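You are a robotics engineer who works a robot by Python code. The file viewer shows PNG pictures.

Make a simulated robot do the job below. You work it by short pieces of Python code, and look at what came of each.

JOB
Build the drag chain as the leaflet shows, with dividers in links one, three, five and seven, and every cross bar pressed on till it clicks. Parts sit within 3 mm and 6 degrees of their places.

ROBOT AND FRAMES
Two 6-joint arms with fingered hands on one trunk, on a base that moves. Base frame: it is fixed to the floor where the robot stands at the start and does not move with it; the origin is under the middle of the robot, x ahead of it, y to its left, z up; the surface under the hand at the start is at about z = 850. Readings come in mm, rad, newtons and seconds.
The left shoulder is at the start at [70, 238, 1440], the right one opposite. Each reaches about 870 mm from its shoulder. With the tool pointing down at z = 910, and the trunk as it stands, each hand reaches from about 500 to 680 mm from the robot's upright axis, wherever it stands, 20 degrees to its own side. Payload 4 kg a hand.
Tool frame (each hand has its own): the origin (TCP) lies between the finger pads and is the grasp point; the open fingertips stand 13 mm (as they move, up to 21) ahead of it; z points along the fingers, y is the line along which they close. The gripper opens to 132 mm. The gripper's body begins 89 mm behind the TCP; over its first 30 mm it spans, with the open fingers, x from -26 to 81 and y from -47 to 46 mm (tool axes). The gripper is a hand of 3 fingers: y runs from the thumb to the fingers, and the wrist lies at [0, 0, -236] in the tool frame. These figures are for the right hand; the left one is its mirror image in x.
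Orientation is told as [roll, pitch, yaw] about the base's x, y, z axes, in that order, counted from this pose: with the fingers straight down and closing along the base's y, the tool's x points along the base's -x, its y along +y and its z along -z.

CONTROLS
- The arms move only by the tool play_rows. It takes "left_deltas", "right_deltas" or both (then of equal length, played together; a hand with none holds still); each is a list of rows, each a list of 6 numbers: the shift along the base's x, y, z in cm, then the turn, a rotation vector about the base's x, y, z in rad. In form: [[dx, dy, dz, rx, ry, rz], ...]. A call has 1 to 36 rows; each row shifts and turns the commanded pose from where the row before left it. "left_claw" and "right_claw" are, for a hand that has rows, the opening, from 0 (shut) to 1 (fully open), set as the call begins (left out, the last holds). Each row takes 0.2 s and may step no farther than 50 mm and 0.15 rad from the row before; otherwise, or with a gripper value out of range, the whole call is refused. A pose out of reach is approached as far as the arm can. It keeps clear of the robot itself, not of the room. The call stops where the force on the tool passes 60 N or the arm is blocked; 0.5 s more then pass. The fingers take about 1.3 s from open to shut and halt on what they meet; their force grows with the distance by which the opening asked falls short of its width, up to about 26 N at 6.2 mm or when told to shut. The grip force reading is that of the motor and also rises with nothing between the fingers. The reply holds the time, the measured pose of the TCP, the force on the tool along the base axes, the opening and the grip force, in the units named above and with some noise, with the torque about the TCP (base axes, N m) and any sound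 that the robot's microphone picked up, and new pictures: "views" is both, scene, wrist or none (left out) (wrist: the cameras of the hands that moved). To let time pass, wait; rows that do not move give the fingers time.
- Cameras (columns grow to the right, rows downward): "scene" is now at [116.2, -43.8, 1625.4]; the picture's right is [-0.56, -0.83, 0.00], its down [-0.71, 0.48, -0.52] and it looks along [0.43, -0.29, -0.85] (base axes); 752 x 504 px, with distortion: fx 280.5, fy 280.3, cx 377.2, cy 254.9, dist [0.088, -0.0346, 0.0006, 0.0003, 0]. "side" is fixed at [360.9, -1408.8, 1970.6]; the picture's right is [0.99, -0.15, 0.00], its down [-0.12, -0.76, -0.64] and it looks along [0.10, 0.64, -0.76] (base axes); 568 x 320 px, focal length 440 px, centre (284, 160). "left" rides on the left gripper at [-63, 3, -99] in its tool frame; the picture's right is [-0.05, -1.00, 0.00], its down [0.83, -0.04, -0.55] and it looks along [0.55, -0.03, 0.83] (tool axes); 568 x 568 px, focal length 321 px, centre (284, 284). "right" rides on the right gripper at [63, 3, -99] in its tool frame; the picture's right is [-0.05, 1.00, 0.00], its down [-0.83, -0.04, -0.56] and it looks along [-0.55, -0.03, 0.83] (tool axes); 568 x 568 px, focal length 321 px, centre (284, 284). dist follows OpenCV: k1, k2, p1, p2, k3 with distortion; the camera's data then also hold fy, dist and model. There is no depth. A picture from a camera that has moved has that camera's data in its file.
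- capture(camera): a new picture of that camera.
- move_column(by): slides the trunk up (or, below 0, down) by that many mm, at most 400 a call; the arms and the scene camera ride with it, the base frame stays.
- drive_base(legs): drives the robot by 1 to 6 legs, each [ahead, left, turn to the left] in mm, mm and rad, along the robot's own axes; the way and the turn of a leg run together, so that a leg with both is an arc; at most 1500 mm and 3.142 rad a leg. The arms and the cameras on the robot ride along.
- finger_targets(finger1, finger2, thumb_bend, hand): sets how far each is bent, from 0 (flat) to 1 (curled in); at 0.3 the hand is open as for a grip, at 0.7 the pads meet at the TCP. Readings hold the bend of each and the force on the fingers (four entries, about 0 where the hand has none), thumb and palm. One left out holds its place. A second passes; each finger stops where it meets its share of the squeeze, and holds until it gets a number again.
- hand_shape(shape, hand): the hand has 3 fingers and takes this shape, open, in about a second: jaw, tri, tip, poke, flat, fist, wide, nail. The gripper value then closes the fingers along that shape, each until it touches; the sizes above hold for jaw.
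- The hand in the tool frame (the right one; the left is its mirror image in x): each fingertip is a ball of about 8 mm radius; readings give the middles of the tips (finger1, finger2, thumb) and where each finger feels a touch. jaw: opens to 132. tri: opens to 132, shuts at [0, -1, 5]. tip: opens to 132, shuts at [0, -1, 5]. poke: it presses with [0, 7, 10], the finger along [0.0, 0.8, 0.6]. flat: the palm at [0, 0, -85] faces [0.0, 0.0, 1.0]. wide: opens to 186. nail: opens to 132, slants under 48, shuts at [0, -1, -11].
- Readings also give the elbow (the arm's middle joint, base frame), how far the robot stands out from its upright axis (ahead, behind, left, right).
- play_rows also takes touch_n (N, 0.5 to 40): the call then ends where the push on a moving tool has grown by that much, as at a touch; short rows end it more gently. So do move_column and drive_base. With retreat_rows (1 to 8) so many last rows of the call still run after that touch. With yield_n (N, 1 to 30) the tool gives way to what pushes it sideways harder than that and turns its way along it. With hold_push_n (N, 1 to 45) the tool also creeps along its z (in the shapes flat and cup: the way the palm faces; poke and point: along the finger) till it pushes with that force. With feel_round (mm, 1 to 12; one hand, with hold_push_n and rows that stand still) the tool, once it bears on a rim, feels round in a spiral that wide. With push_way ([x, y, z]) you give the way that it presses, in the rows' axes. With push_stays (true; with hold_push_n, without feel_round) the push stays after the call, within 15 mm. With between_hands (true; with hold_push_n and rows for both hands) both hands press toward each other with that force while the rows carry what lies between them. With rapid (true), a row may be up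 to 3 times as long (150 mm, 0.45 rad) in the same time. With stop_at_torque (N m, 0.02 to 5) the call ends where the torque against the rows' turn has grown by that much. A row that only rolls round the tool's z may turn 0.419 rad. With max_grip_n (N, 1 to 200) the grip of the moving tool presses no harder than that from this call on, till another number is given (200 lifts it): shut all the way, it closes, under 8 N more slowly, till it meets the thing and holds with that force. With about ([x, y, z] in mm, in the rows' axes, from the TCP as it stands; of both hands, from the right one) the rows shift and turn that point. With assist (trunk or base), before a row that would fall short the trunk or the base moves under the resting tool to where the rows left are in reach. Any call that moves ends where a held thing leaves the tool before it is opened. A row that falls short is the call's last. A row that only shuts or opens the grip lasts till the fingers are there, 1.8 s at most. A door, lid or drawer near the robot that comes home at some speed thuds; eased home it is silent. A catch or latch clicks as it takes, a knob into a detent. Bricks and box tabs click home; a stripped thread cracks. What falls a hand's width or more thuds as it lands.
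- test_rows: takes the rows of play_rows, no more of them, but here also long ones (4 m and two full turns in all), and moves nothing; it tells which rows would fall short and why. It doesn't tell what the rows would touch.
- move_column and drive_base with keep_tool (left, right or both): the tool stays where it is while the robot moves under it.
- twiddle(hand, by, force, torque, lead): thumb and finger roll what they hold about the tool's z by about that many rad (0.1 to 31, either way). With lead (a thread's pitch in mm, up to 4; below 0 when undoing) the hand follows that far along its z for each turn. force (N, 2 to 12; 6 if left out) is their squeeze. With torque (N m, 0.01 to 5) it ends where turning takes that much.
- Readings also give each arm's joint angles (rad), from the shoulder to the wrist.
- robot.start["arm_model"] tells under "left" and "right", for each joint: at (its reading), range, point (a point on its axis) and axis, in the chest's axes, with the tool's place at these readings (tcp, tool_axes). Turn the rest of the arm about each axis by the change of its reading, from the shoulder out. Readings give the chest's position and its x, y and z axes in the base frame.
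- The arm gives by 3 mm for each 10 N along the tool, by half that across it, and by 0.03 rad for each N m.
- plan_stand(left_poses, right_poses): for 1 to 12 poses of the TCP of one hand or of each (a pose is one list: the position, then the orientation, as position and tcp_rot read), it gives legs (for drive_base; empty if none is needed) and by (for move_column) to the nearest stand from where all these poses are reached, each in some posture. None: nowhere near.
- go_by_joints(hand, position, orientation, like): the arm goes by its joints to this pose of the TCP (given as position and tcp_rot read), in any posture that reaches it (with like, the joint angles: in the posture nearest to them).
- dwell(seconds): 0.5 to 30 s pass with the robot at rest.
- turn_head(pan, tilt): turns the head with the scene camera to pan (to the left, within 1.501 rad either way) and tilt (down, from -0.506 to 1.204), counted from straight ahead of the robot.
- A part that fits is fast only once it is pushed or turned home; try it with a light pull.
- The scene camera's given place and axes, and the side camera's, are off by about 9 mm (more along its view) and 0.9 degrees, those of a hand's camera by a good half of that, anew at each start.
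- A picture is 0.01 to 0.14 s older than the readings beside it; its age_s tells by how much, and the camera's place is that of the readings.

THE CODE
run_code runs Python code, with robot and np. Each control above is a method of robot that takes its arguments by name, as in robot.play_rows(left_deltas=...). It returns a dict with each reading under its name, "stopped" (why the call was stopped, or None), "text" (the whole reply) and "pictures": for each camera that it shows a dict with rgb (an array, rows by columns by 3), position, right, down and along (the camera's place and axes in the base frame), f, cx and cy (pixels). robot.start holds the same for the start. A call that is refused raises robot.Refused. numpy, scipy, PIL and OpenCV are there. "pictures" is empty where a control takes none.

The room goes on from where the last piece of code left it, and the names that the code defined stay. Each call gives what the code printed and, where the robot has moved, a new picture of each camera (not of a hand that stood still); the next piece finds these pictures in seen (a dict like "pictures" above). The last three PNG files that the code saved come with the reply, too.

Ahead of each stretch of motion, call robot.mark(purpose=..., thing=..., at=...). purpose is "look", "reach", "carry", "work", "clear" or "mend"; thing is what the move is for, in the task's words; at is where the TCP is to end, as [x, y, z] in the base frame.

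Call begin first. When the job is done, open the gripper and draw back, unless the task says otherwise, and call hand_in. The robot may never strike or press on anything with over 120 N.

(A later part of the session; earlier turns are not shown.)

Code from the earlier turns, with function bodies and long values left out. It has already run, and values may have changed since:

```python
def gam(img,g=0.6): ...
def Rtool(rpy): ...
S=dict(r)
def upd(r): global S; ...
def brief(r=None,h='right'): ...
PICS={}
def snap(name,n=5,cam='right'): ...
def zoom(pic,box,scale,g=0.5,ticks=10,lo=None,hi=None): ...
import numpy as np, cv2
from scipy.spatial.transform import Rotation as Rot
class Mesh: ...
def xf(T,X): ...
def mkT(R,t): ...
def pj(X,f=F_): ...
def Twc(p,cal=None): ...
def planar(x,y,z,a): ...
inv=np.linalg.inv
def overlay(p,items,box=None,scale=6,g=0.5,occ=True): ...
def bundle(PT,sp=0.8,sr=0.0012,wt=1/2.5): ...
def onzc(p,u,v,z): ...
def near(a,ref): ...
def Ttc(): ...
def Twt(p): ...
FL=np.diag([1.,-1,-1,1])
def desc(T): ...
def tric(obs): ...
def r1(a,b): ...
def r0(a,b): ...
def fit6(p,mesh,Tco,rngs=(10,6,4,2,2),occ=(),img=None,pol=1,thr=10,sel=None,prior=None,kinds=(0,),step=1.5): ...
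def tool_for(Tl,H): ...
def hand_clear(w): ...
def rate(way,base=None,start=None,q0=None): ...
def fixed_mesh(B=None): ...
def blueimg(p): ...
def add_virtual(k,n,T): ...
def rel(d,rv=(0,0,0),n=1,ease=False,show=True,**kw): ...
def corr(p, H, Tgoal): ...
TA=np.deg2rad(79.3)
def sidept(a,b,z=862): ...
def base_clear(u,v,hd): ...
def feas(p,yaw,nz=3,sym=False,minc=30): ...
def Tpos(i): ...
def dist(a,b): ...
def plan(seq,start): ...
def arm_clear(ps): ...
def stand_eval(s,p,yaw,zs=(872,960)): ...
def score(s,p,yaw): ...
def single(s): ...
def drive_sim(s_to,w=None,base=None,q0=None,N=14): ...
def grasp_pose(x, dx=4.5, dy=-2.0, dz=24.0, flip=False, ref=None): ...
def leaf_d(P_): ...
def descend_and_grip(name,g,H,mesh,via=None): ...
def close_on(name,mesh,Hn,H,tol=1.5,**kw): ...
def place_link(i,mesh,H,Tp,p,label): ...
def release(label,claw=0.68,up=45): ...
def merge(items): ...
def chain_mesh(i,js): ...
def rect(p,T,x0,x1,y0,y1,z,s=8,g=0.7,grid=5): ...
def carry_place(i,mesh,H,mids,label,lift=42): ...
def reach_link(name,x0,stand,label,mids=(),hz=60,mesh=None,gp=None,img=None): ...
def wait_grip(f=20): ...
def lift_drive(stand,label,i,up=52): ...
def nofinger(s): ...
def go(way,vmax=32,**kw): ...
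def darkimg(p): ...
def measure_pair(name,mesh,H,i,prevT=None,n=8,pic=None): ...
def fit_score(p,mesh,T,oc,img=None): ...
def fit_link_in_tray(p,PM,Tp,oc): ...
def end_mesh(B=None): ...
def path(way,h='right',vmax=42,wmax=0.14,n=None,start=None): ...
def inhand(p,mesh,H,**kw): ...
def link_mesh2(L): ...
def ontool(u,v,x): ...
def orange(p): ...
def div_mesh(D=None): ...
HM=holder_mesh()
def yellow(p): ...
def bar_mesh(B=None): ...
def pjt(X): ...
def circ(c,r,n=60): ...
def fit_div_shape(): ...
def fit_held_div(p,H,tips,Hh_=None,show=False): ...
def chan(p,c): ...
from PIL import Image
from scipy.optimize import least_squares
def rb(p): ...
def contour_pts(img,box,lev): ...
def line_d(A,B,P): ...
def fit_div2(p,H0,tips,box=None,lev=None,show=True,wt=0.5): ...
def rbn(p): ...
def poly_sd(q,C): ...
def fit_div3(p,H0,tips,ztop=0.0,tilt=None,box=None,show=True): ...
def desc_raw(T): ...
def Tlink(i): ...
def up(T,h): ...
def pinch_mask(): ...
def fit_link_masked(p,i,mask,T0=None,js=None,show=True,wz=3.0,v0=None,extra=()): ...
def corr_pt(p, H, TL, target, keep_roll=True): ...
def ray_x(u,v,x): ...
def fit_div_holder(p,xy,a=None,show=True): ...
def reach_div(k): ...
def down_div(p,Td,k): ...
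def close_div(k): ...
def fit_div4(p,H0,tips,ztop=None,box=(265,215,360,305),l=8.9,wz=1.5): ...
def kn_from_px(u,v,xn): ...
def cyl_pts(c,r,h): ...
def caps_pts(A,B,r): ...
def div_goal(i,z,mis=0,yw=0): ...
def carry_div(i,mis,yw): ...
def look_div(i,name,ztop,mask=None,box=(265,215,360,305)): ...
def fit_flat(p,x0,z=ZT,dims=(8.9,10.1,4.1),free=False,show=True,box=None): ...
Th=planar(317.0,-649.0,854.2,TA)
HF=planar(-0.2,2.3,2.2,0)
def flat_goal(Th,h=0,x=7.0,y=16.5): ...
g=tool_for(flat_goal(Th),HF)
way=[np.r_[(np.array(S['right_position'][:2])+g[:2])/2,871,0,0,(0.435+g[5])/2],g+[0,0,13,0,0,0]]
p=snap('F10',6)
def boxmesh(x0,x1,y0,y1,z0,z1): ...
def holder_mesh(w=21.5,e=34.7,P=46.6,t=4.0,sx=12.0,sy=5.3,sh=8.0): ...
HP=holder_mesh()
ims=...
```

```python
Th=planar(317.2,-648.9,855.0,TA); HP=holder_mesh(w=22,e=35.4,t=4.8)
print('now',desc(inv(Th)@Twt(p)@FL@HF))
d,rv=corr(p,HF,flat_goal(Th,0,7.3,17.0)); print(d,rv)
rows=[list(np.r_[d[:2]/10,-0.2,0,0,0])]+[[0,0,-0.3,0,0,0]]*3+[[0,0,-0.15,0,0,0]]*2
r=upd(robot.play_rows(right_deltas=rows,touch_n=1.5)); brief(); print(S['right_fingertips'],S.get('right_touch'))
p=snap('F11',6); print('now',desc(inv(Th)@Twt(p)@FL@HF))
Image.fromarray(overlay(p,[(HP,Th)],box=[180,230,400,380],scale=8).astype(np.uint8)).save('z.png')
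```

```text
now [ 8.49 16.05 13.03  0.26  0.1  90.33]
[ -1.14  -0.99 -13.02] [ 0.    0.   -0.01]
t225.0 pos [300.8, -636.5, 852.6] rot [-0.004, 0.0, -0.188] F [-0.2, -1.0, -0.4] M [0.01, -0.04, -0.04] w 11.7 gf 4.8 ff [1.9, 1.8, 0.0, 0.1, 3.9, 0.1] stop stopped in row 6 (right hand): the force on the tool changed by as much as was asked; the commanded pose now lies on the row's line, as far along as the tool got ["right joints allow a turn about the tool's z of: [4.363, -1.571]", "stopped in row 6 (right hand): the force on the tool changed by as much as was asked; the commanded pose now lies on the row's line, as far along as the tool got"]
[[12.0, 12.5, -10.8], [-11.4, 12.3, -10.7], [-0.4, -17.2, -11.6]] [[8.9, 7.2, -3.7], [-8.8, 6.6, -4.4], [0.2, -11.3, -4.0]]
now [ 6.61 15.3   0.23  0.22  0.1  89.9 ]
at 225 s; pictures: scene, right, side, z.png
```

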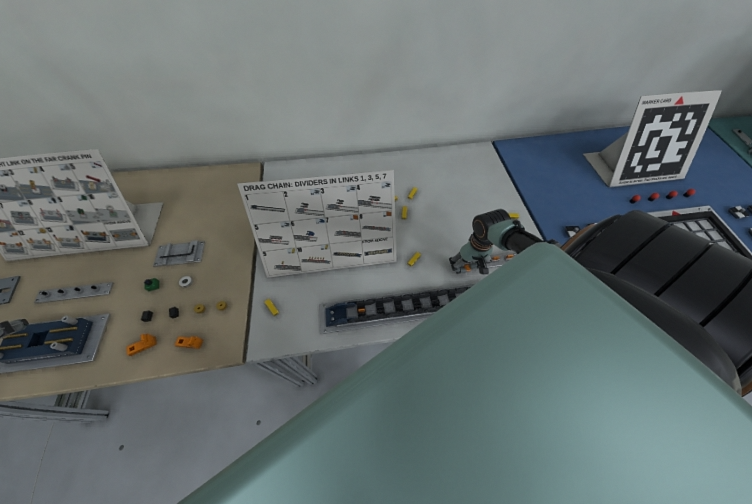

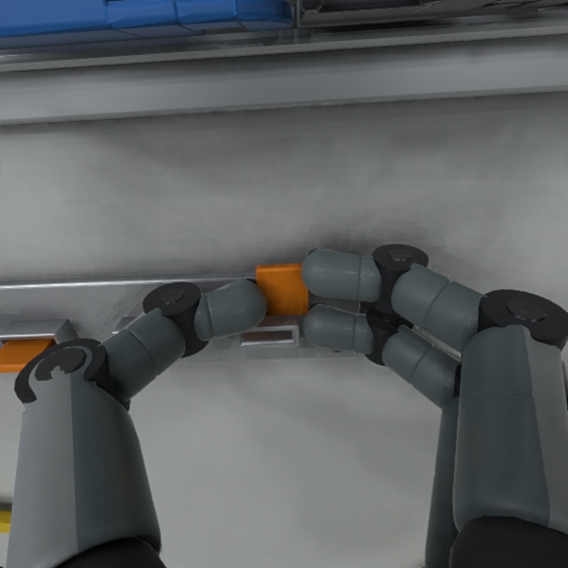

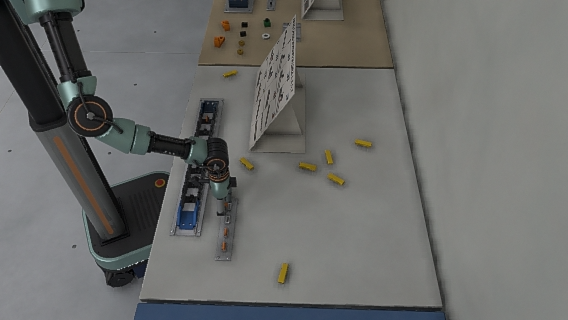

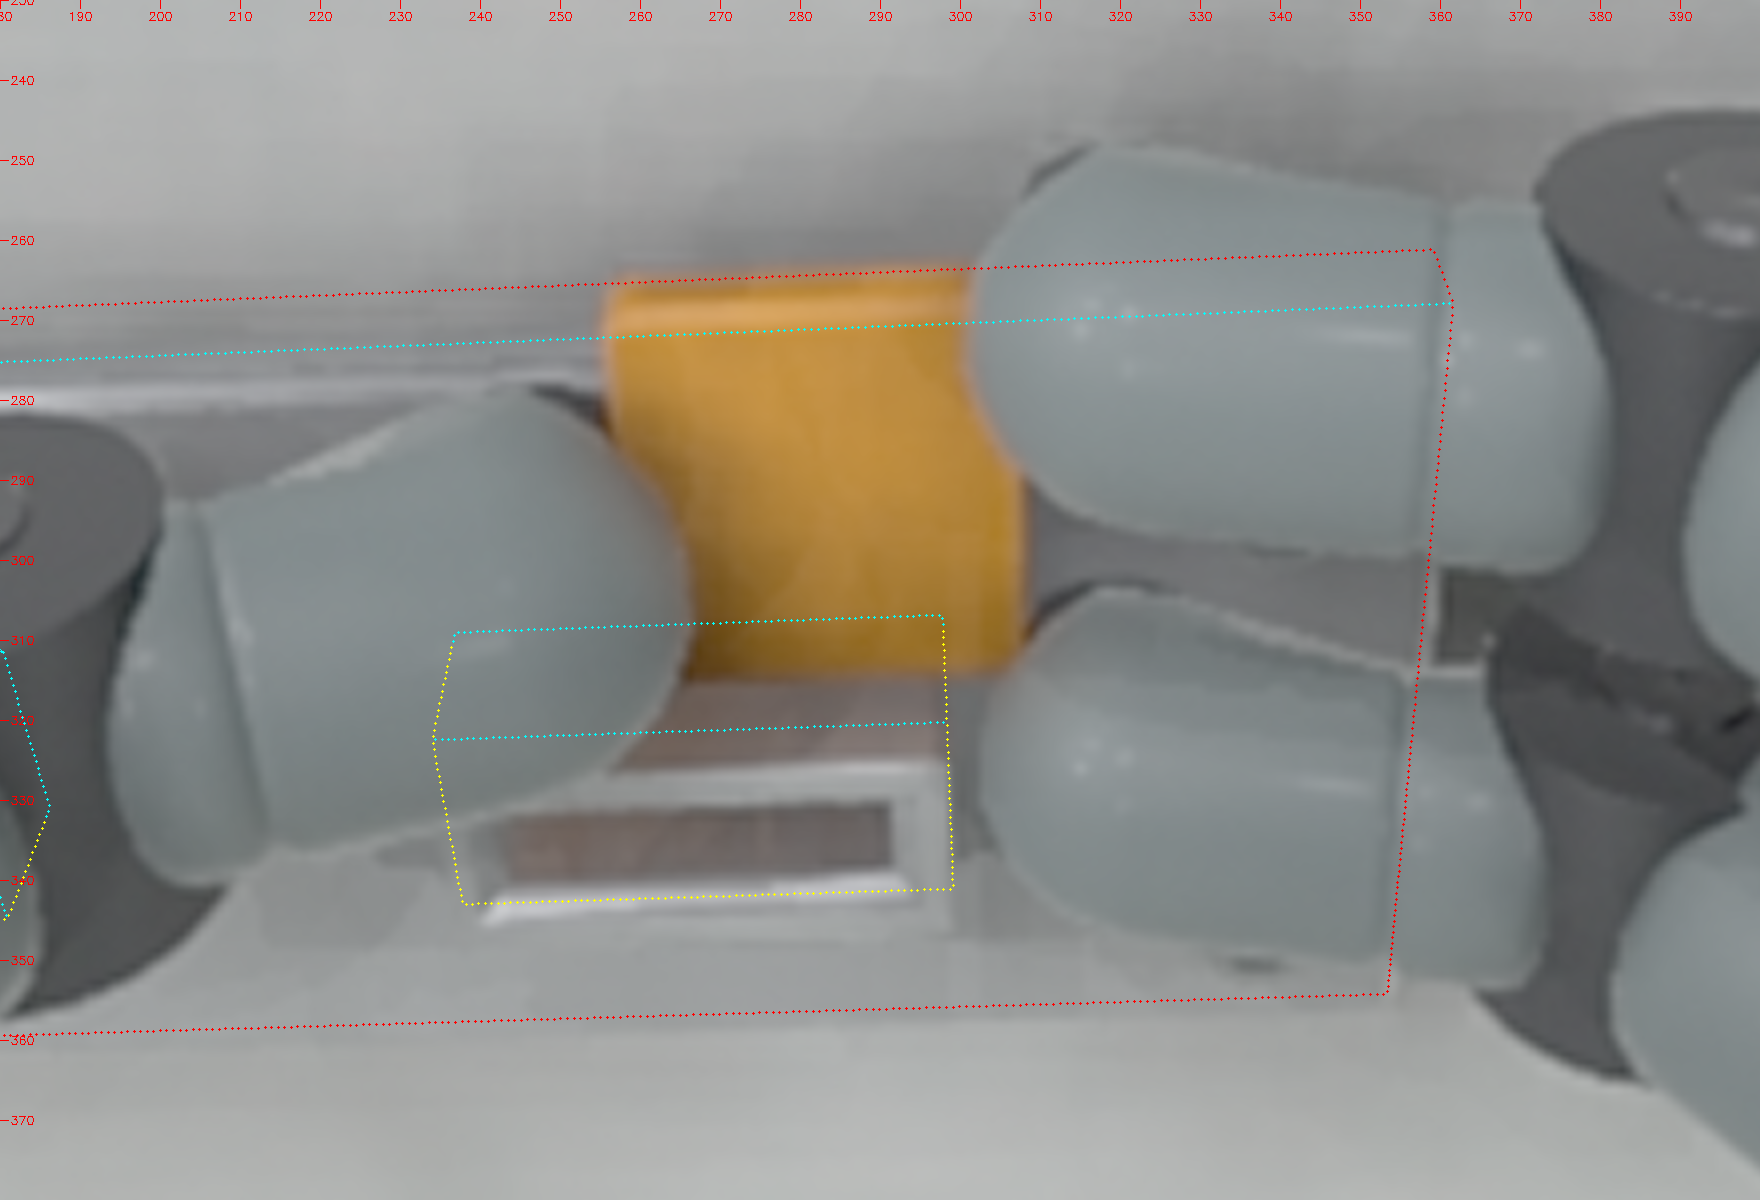

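```python
r=upd(robot.play_rows(right_deltas=[[0]*6],right_claw=0.2)); brief(); print(S['right_fingertips'])
p=snap('F12',4)
def Hpinch(yaw=-68.5,tilt=2.5,h=15.8,mid=(6.1,-0.6,-4.9)):
    R=Rot.from_euler('xyz',np.deg2rad([0,tilt,yaw])).as_matrix(); return mkT(R,np.array(mid)-R@np.array([0,0,h]))
HG=Hpinch(); gP=tool_for(Th,HG); print(gP.round(3))
Rt=Rtool(gP[3:]); thumb_t=np.array([0,-15.0,4.1])
def tcp_for_thumb(Th,x,y,z): return xf(Th,np.array([[x,y,z]]))[0]-Rt@thumb_t
c=tcp_for_thumb(Th,7,40,4.5); print(c)
p0=np.r_[S['right_position'],S['right_tcp_rot']]
way=[p0+[0,0,16,0,0,0],np.r_[c[:2],884,gP[3:]]]
go(way,vmax=12,check=True)
r=upd(robot.finger_targets(finger1=0.585,finger2=0.29,thumb_bend=0.665,hand='right')); brief(); print(S['right_fingertips'],S['right_bend'])
p=snap('F13',6)
Image.fromarray(overlay(p,[(HP,Th)],box=[200,190,420,360],scale=8).astype(np.uint8)).save('z.png')
```

```text
t226.3 pos [300.8, -636.7, 852.5] rot [-0.004, 0.0, -0.188] F [0.1, -0.1, 0.0] M [-0.01, 0.01, -0.02] w 26.3 gf 0.0 ff [0.0, 0.1, 0.1, 0.0, 0.0, 0.0] stop None ["right joints allow a turn about the tool's z of: [4.363, -1.571]"]
[[12.2, 21.1, -11.2], [-12.2, 21.0, -11.1], [-0.7, -22.9, -11.8]]
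[ 322.   -652.87  875.57    0.04    0.02   -0.56]
[ 287.15 -622.09  864.2 ]
t227.9 pos [289.9, -621.7, 884.4] rot [0.047, 0.018, -0.563] F [-0.9, 0.0, -0.6] M [0.03, 0.01, -0.01] w 26.5 gf 0.0 ff [0.0, 0.0, 0.1, 0.1, 0.0, 0.1] stop None ["right joints allow a turn about the tool's z of: [3.84, -2.094]"]
t229.2 pos [290.1, -621.9, 884.4] rot [0.045, 0.018, -0.56] F [0.8, -0.3, 0.4] M [0.0, 0.0, -0.02] w 20.2 gf 0.1 ff [0.1, 0.0, 0.0, 0.1, 0.0, 0.0] stop None []
[[11.8, 15.5, -8.5], [-12.3, 25.6, -8.4], [0.0, -16.3, -5.6]] [0.7, 0.63, 0.59]
at 229 s; pictures: scene, right, side, z.png
```

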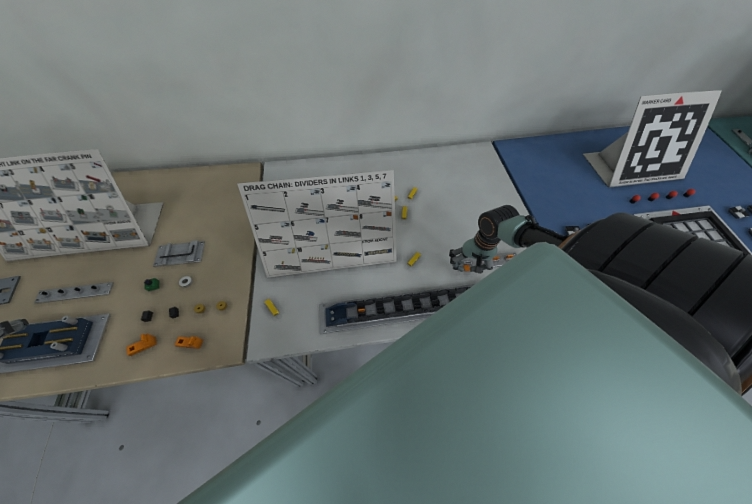

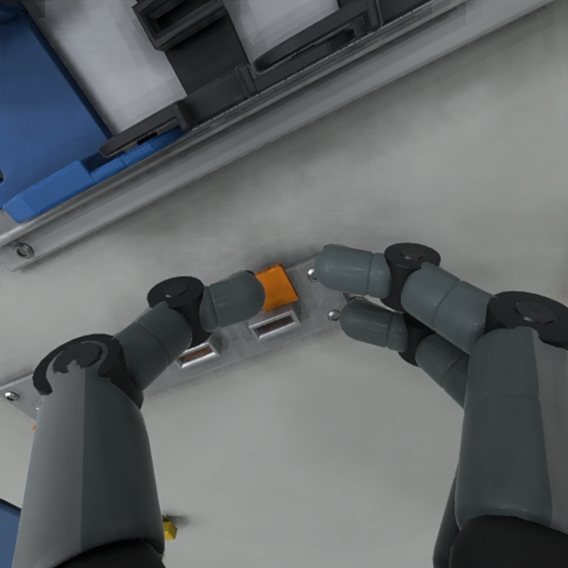

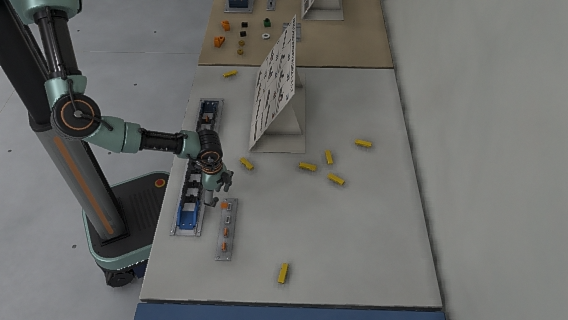

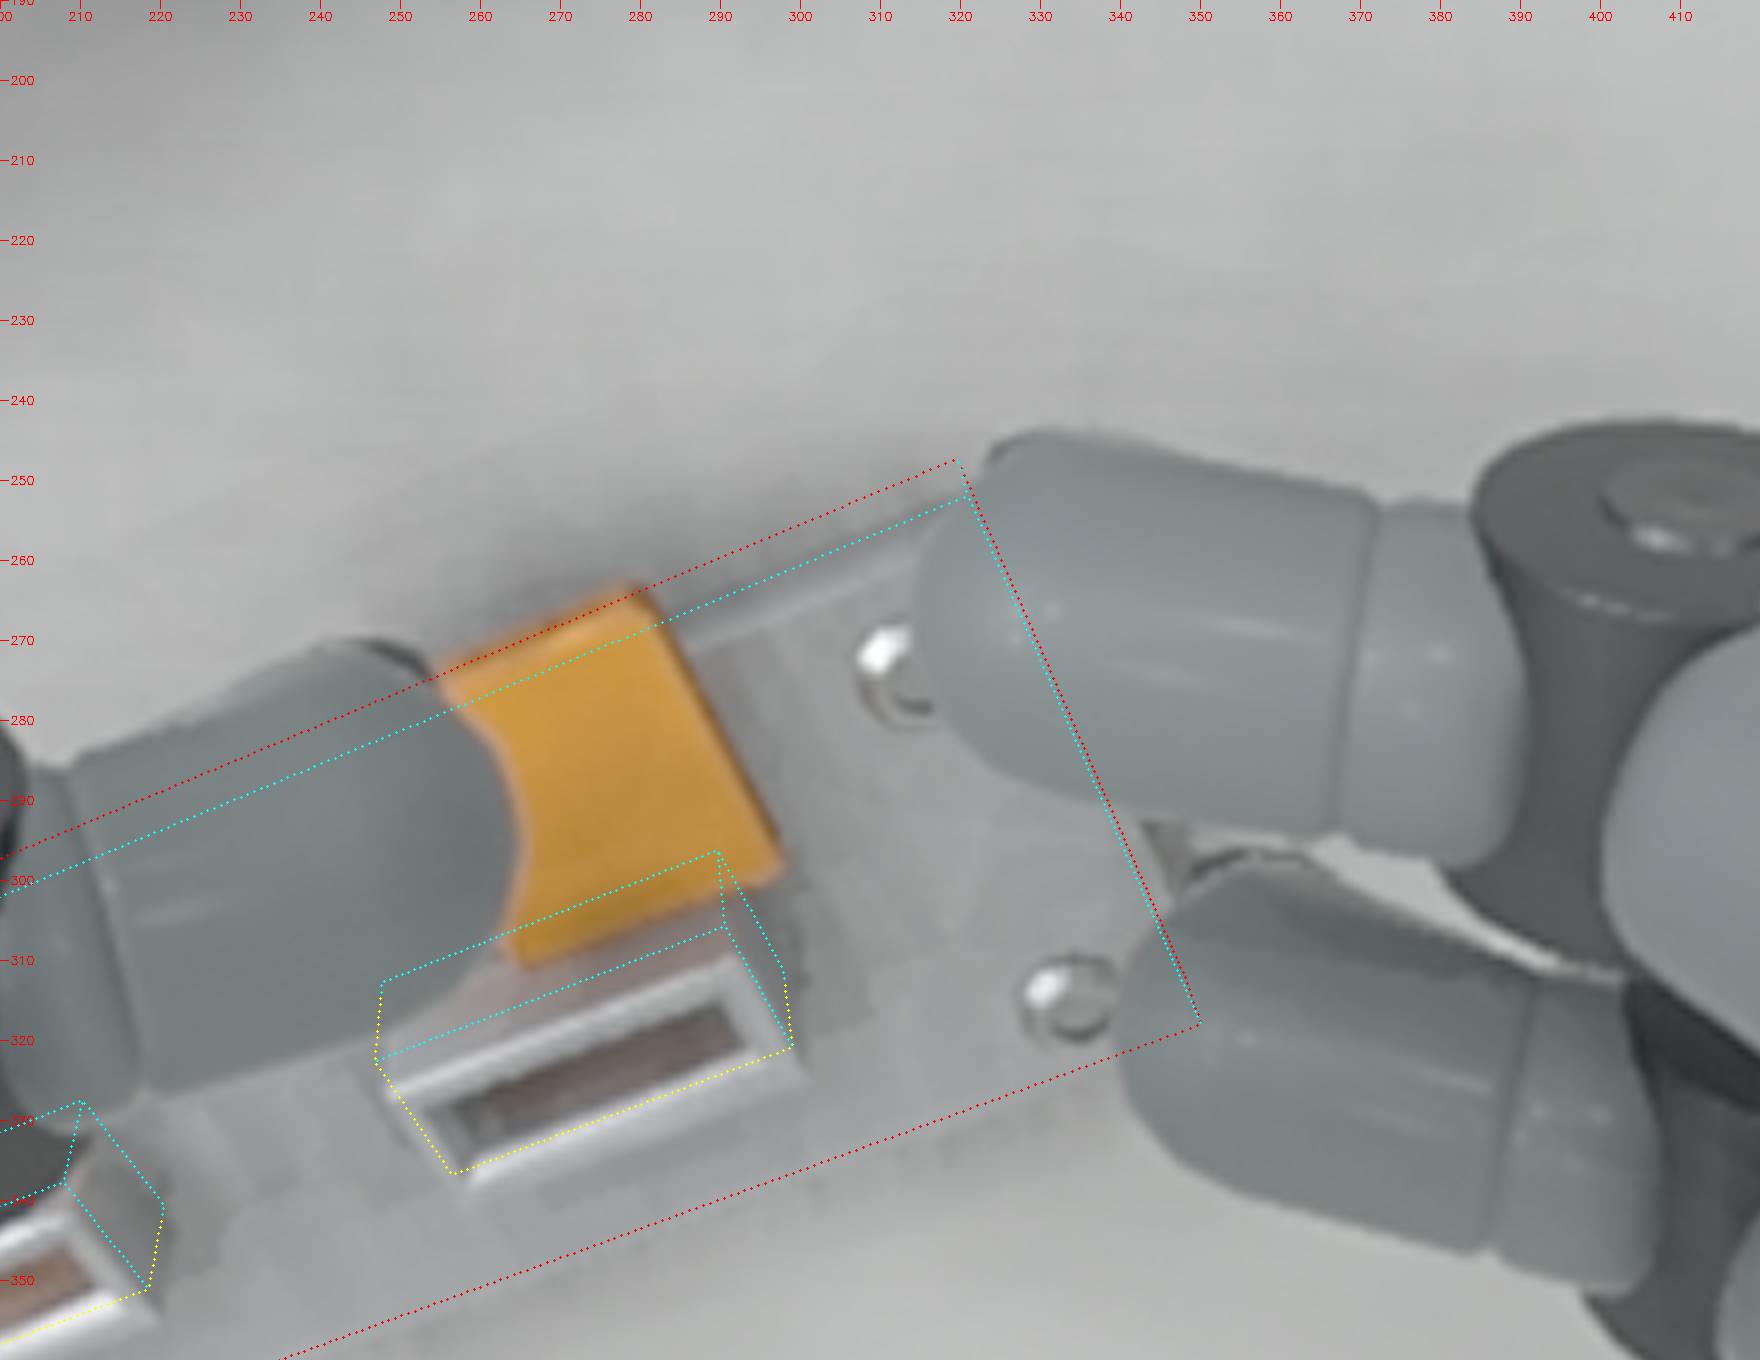

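```python
r=upd(robot.dwell(seconds=0.5)); brief(); print(S['right_fingertips'],S['right_bend'],S['right_shape'])
p=snap('F14',6)
Image.fromarray(gam(np.array(p['rgb'],np.float32),0.7).astype(np.uint8)).save('z.png')
```

```text
t229.7 pos [290.0, -621.8, 884.4] rot [0.045, 0.018, -0.56] F [1.4, 0.7, -0.1] M [0.01, 0.02, 0.01] w 13.9 gf 0.1 ff [0.1, 0.1, 0.0, 0.0, 0.1, 0.0] stop None []
[[11.9, 13.9, -6.9], [-12.6, 27.4, -7.1], [-0.4, -12.4, -5.6]] [0.71, 0.61, 0.62] fingers
at 230 s; pictures: scene, right, side, z.png
```

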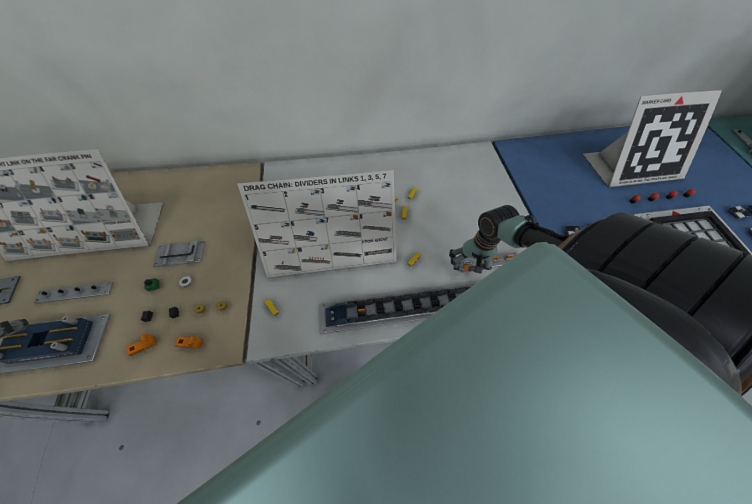

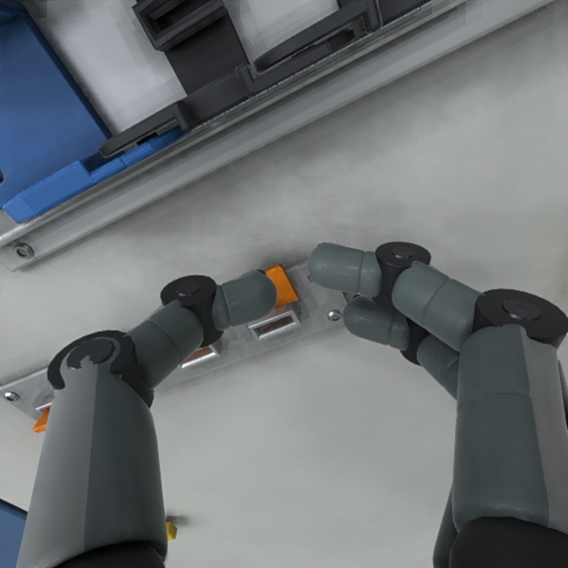

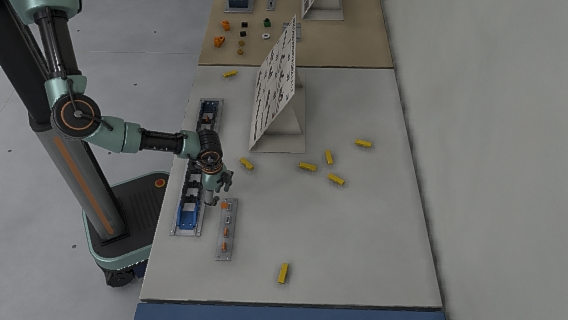

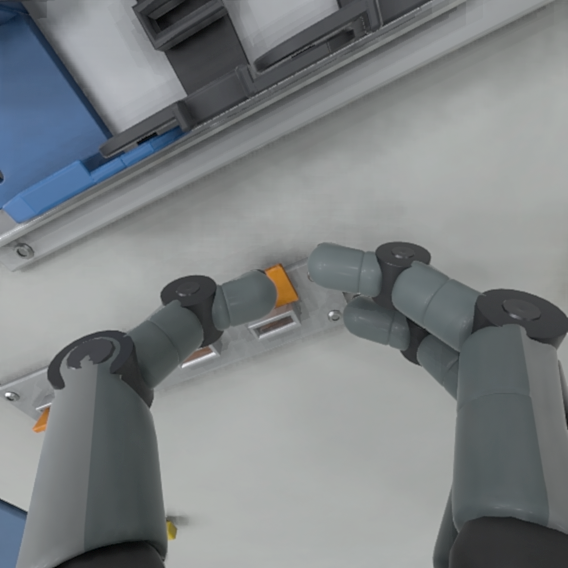

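```python
r=upd(robot.play_rows(right_deltas=[[0]*6],max_grip_n=12)); brief(); print(S['right_fingertips'],S['right_bend'],S['right_shape'])
if abs(S['right_bend'][1]-0.29)>0.03:
    r=upd(robot.finger_targets(finger1=0.585,finger2=0.29,thumb_bend=0.665,hand='right')); brief(); print(S['right_fingertips'],S['right_bend'])
p=snap('F15',6)
```

```text
t230.4 pos [290.0, -621.8, 884.3] rot [0.045, 0.018, -0.56] F [0.1, -0.1, -1.1] M [0.03, -0.02, -0.01] w 11.5 gf 0.0 ff [0.1, 0.1, 0.1, 0.0, 0.0, 0.1] stop None ["right joints allow a turn about the tool's z of: [3.84, -2.094]"]
[[11.6, 17.1, -2.5], [-11.7, 30.7, -3.6], [0.0, -6.8, -6.1]] [0.67, 0.57, 0.67] fingers
t231.7 pos [290.0, -621.8, 884.4] rot [0.045, 0.018, -0.56] F [-0.3, -0.6, 0.3] M [0.01, 0.02, -0.03] w 28.0 gf 0.1 ff [0.0, 0.0, 0.0, 0.0, 0.0, 0.0] stop None []
[[12.0, 25.5, 3.6], [-11.7, 43.2, 3.5], [0.5, -16.1, 4.2]] [0.59, 0.49, 0.66]
at 232 s; pictures: scene, right, side
```

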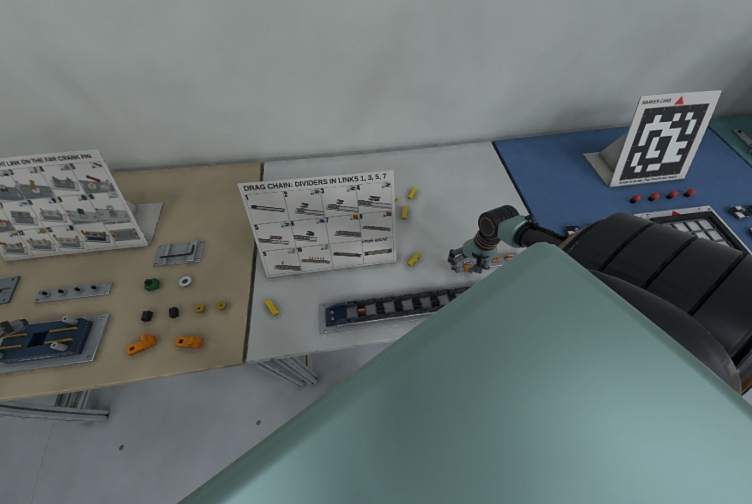

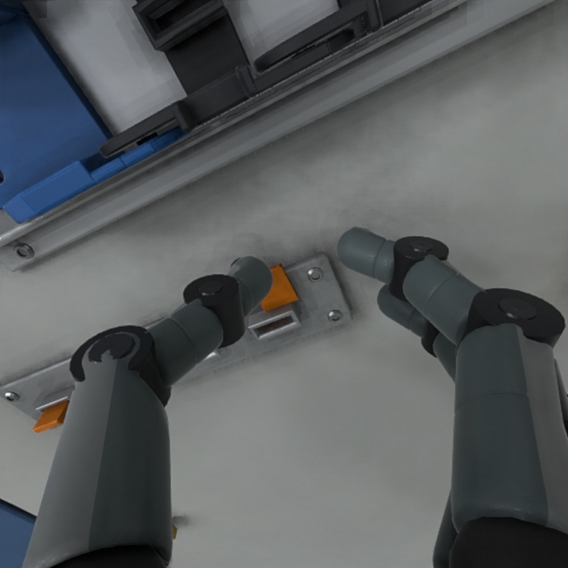

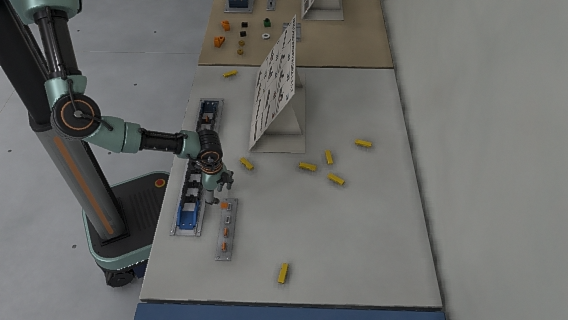

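```python
def holder_from_pts(p,pts,T0,wz=1.0):
    # pts: (pixel, point in the holder's frame)
    Tcw=inv(Twc(p)); P=np.array([a for a,b in pts],float); X=np.array([b for a,b in pts],float)
    o=least_squares(lambda v: np.r_[(pj(xf(Tcw@T0@planar(*v),X))-P).ravel(),v[2]*wz,v[3]*200],np.zeros(4))
    print('holder',o.x.round(2),o.fun.round(1)); return T0@planar(*o.x)
Image.fromarray(zoom(p,[235,240,365,350],13,0.6).astype(np.uint8)).save('z.png')
q=PICS['F13']
for nm,px,z in [('near right bottom',(279.5,262.7),855),('near right top',(281,266.5),859.1),('far right top',(298.5,299),859.1),('far left top',(265,311.5),859.1),('sock near right',(292,309.5),863),('sock near left',(247.5,326.5),863),('sock far right',(301,324.5),863)]:
    print(nm,xf(inv(Th),np.array([onzc(q,*px,z)]))[0].round(1))
print(Twt(q)[:3,3],Twt(p)[:3,3],S['right_position'])
```

```text
near right bottom [15.5 25.2  0. ]
near right top [16.2 25.2  4.1]
far right top [16.2  4.6  4.1]
far left top [-2.1  4.9  4.1]
sock near right [11.7  2.9  8. ]
sock near left [-12.9   2.9   8. ]
sock far right [12.  -7.9  8. ]
[ 289.85 -621.81  886.1 ] [ 289.84 -621.8   885.99] [290.0, -621.8, 884.4]
at 232 s; pictures: z.png
```

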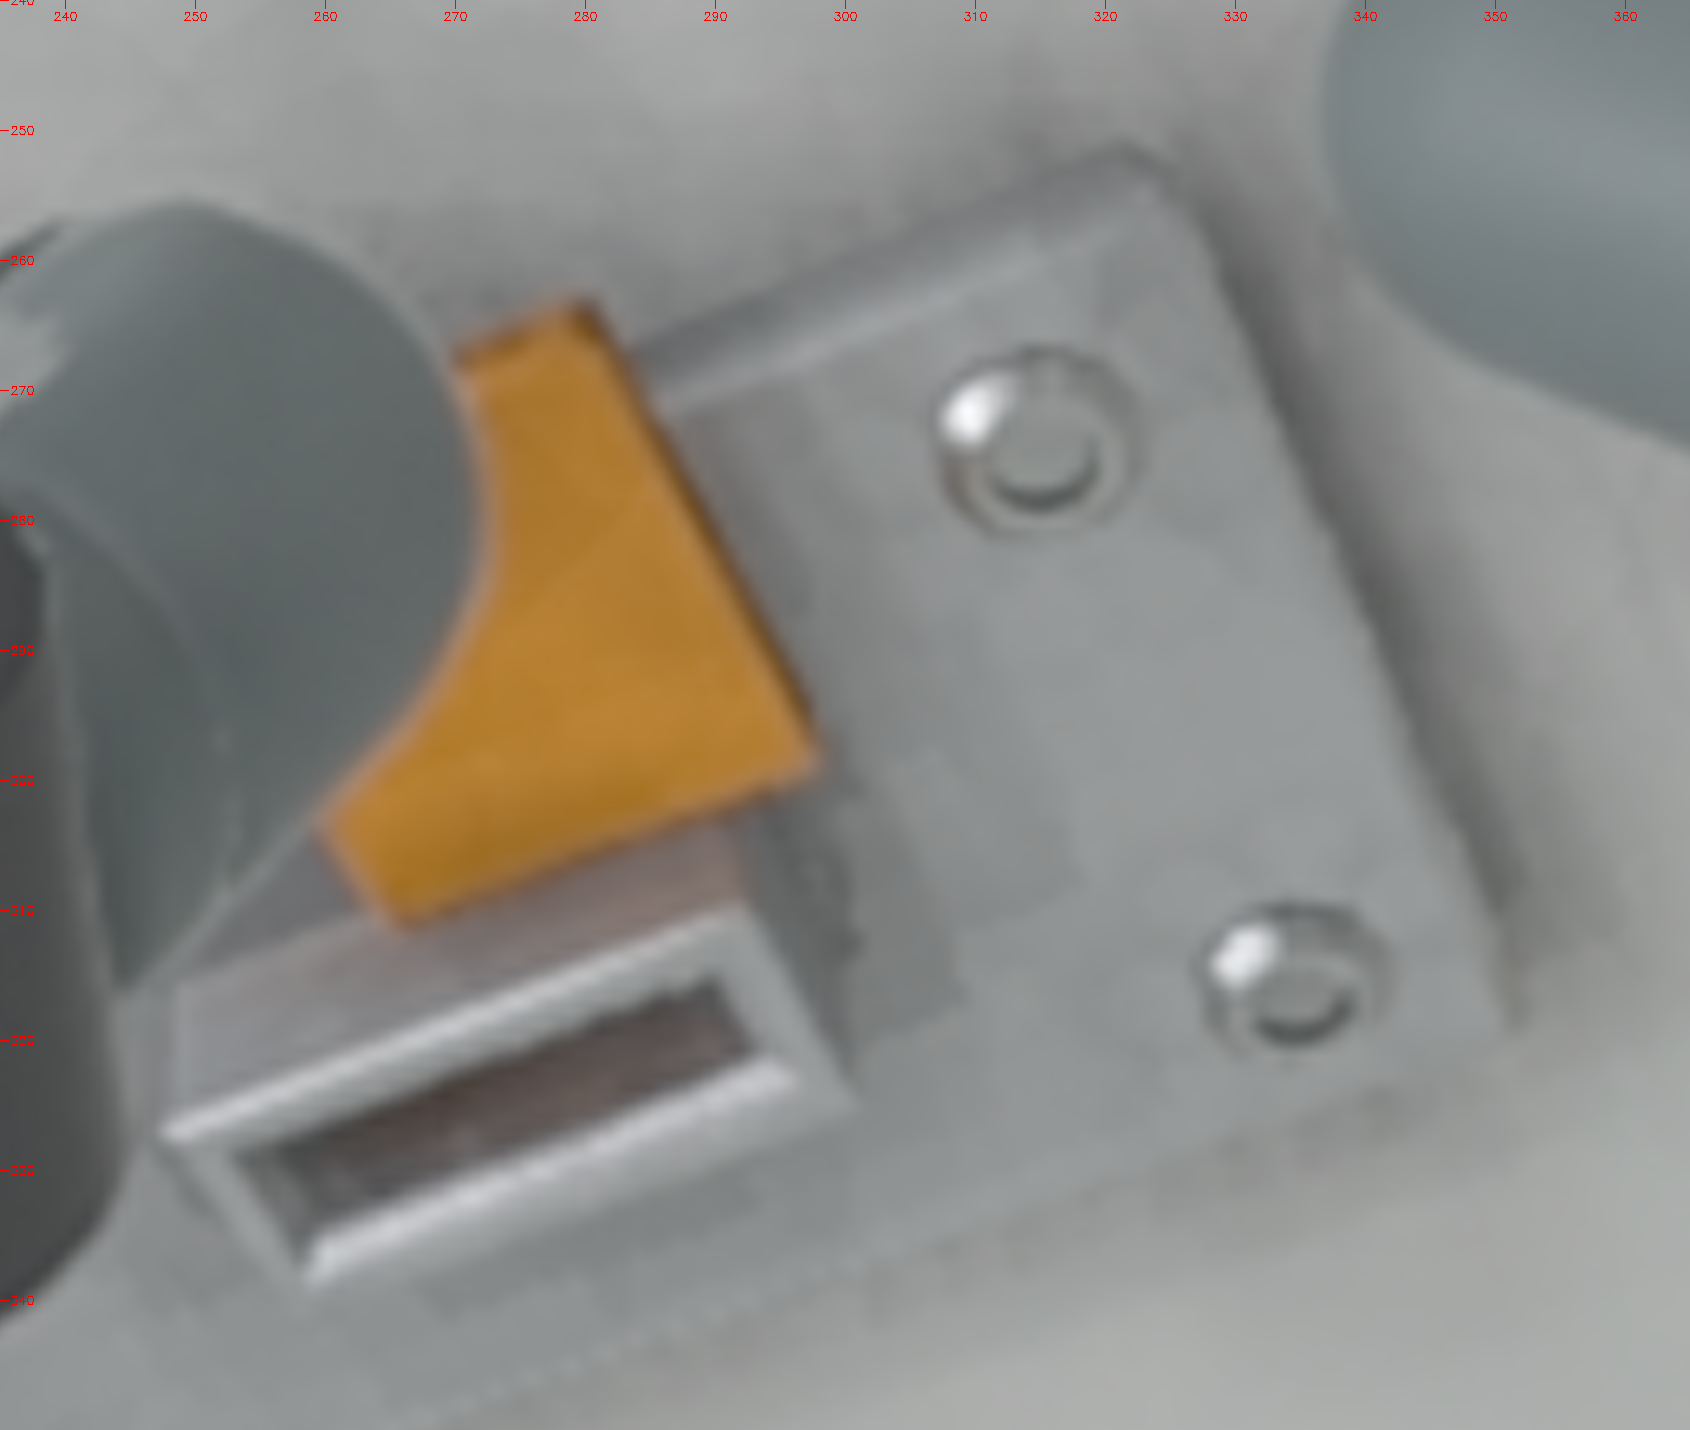

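```python
SOCK=lambda k: [[-46.6*k+12.1,5.3,8],[-46.6*k-12.1,5.3,8],[-46.6*k+12.1,-5.3,8]]
pts=[((292.2,309.3),SOCK(0)[0]),((247.2,326.3),SOCK(0)[1]),((301,324.7),SOCK(0)[2]),((322,251.3),[35.4,22,-4.8]),((351.5,319.5),[35.4,-22,0])]
Th2=holder_from_pts(p,pts,Th,wz=0.3)
thumb_t=np.array([0.2,-15.6,4.2])
def thumb_in(p,Th2): return xf(inv(Th2)@Twt(p),np.array([thumb_t]))[0]
c=thumb_in(p,Th2); print(c)
for nm,px,z in [('near right bottom',(279.5,262.7),0),('far right top',(298.5,299),4.1),('far left top',(265,311.5),4.1)]:
    print(nm,xf(inv(Th2),np.array([onzc(p,*px,Th2[2,3]+z)]))[0].round(1))
d=Th2[:3,:3]@(np.array([6.6,38.3,7])-c); print(d)
rows=[list(np.r_[d[:2]/10,d[2]/20,0,0,0]),[0,0,d[2]/20,0,0,0]]+[[0,0,-0.2,0,0,0]]*3
r=upd(robot.play_rows(right_deltas=rows,touch_n=2.5)); brief(); print(S['right_fingertips'],S.get('right_touch'))
p=snap('F16',6)
Image.fromarray(zoom(p,[215,240,365,380],11,0.6).astype(np.uint8)).save('z.png')
```

```text
holder [ 0.14 -1.39  1.09  0.  ] [ 0.1 -0.2  0.9 -0.2 -0.3 -0.5 -0.8 -0.6  0.1  1.7  0.3  0. ]
[ 7.2 39.2 25. ]
near right bottom [15.7 27.2  0. ]
far right top [16.4  6.8  4.1]
far left top [-1.8  7.1  4.1]
[  0.78  -0.76 -18.  ]
t233.4 pos [289.6, -623.2, 865.1] rot [0.045, 0.018, -0.561] F [-0.1, 0.2, 0.3] M [-0.01, 0.0, 0.01] w 30.2 gf 0.0 ff [0.0, 0.0, 0.0, 0.1, 0.3, 0.0] stop stopped in row 5 (right hand): the force on the tool changed by as much as was asked; the commanded pose now lies on the row's line, as far along as the tool got ["right joints allow a turn about the tool's z of: [3.84, -1.92]", "stopped in row 5 (right hand): the force on the tool changed by as much as was asked; the commanded pose now lies on the row's line, as far along as the tool got"]
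[[12.0, 27.7, 5.4], [-12.0, 60.3, 5.4], [0.5, -16.1, 4.2]] [None, None, [-5.0, -17.9, 13.6]]
at 233 s; pictures: scene, right, side, z.png
```

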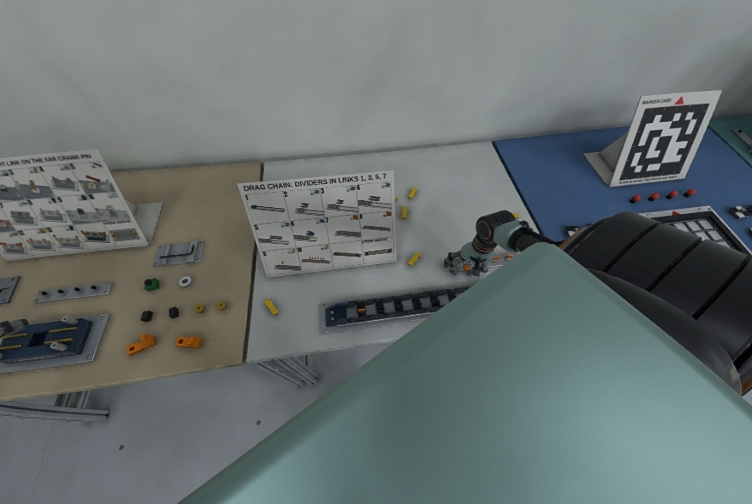

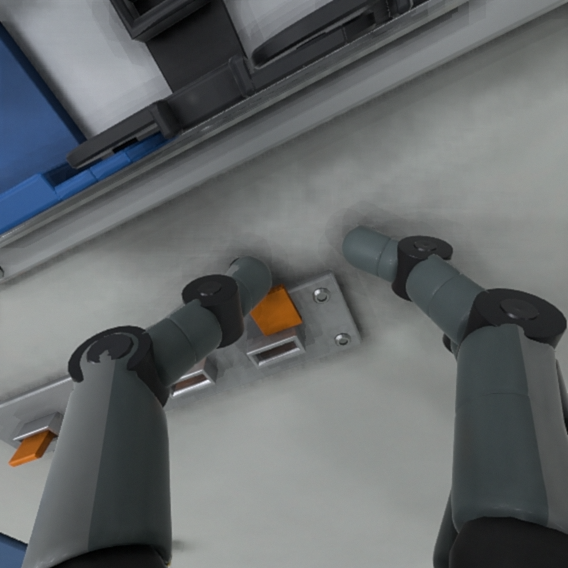

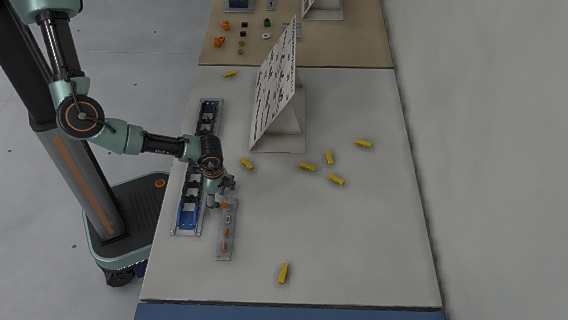

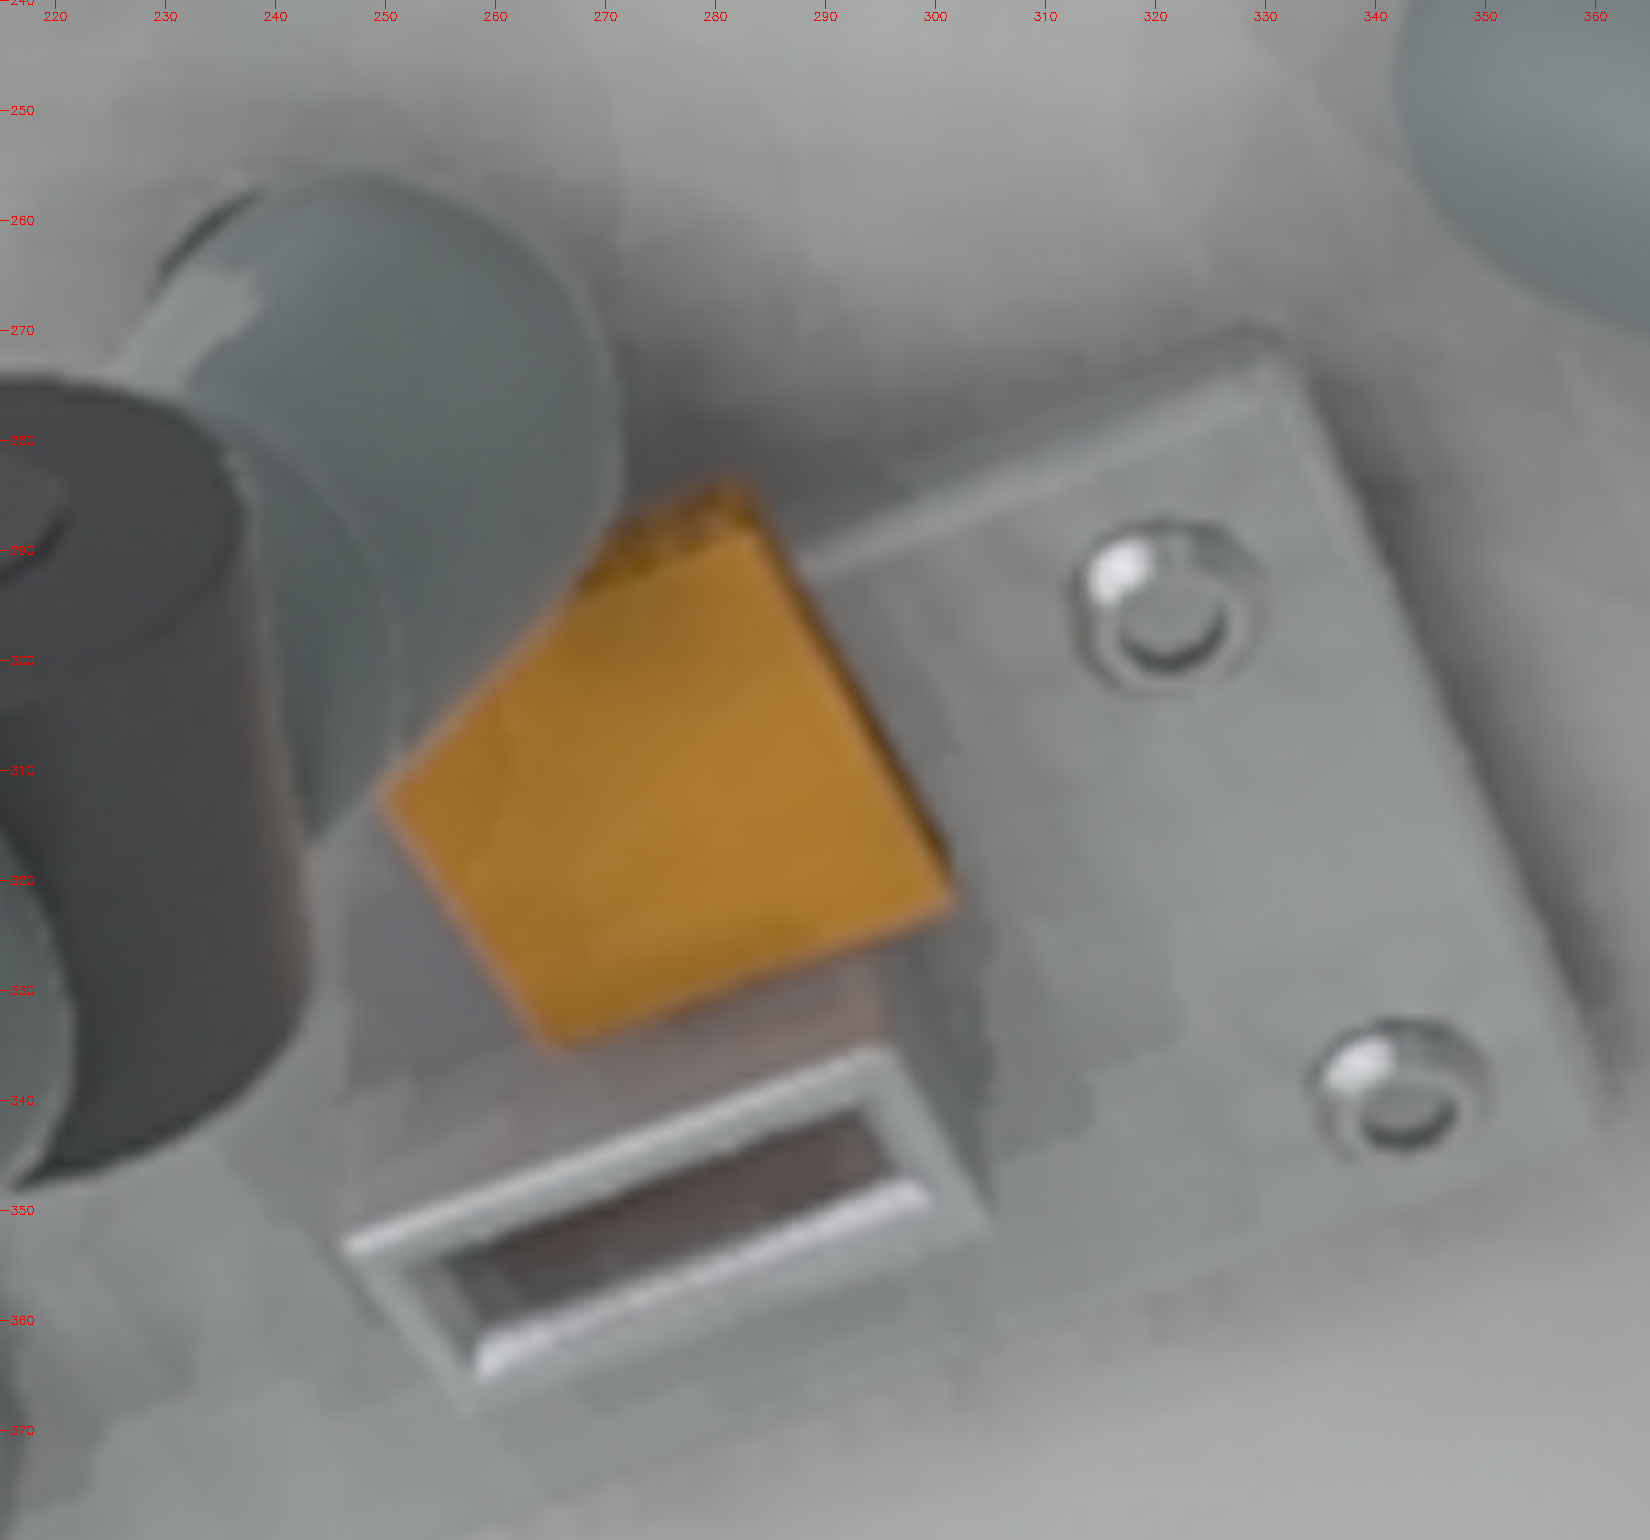

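```python
pts=[((295.8,334.7),SOCK(0)[0]),((246,353),SOCK(0)[1]),((305.3,351.3),SOCK(0)[2]),((329,269.5),[35.4,22,-4.8]),((361,343.5),[35.4,-22,0])]
Th2=holder_from_pts(p,pts,Th,wz=0.3); c=thumb_in(p,Th2); print(c)
for nm,px,z in [('near right bottom',(282,283),0),('far right top',(302,322),4.1),('far left top',(265,336),4.1)]:
    print(nm,xf(inv(Th2),np.array([onzc(p,*px,Th2[2,3]+z)]))[0].round(1))
def hrow(dx,dy,dz): return list(np.r_[Th[:3,:3]@np.array([dx,dy,dz])/10,0,0,0])
dx=float(np.clip(6.6-c[0],-1.5,1.5))
rows=[hrow(dx,-1.5,0.3)]+[hrow(0,-1.0,0)]*6
r=upd(robot.play_rows(right_deltas=rows,touch_n=2.0)); brief(); print(S['right_fingertips'],S.get('right_touch'))
p=snap('F17',6)
Image.fromarray(zoom(p,[215,240,365,380],11,0.6).astype(np.uint8)).save('z.png')
```

```text
holder [ 0.22 -0.5   0.41  0.  ] [ 0.  -0.2  0.3 -0.4 -0.1 -0.9 -0.6 -0.2  0.4  1.8  0.1  0.2]
[ 6.46 38.37  5.49]
near right bottom [15.9 27.2  0. ]
far right top [16.2  7.4  4.1]
far left top [-1.8  7.3  4.1]
t235.0 pos [291.2, -623.1, 866.2] rot [0.042, 0.015, -0.56] F [-1.5, -0.1, 2.3] M [-0.03, 0.04, -0.01] w 29.4 gf 1.4 ff [0.0, 0.1, 0.0, 0.0, 2.9, 0.0] stop stopped in row 5 (right hand): the force on the tool changed by as much as was asked; the commanded pose now lies on the row's line, as far along as the tool got ["right joints allow a turn about the tool's z of: [3.84, -1.92]", "stopped in row 5 (right hand): the force on the tool changed by as much as was asked; the commanded pose now lies on the row's line, as far along as the tool got"]
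[[12.0, 27.7, 5.4], [-12.4, 73.5, 4.7], [-0.5, -14.2, 4.6]] [None, None, [-4.8, -15.2, 11.7]]
at 235 s; pictures: scene, side, z.png
```

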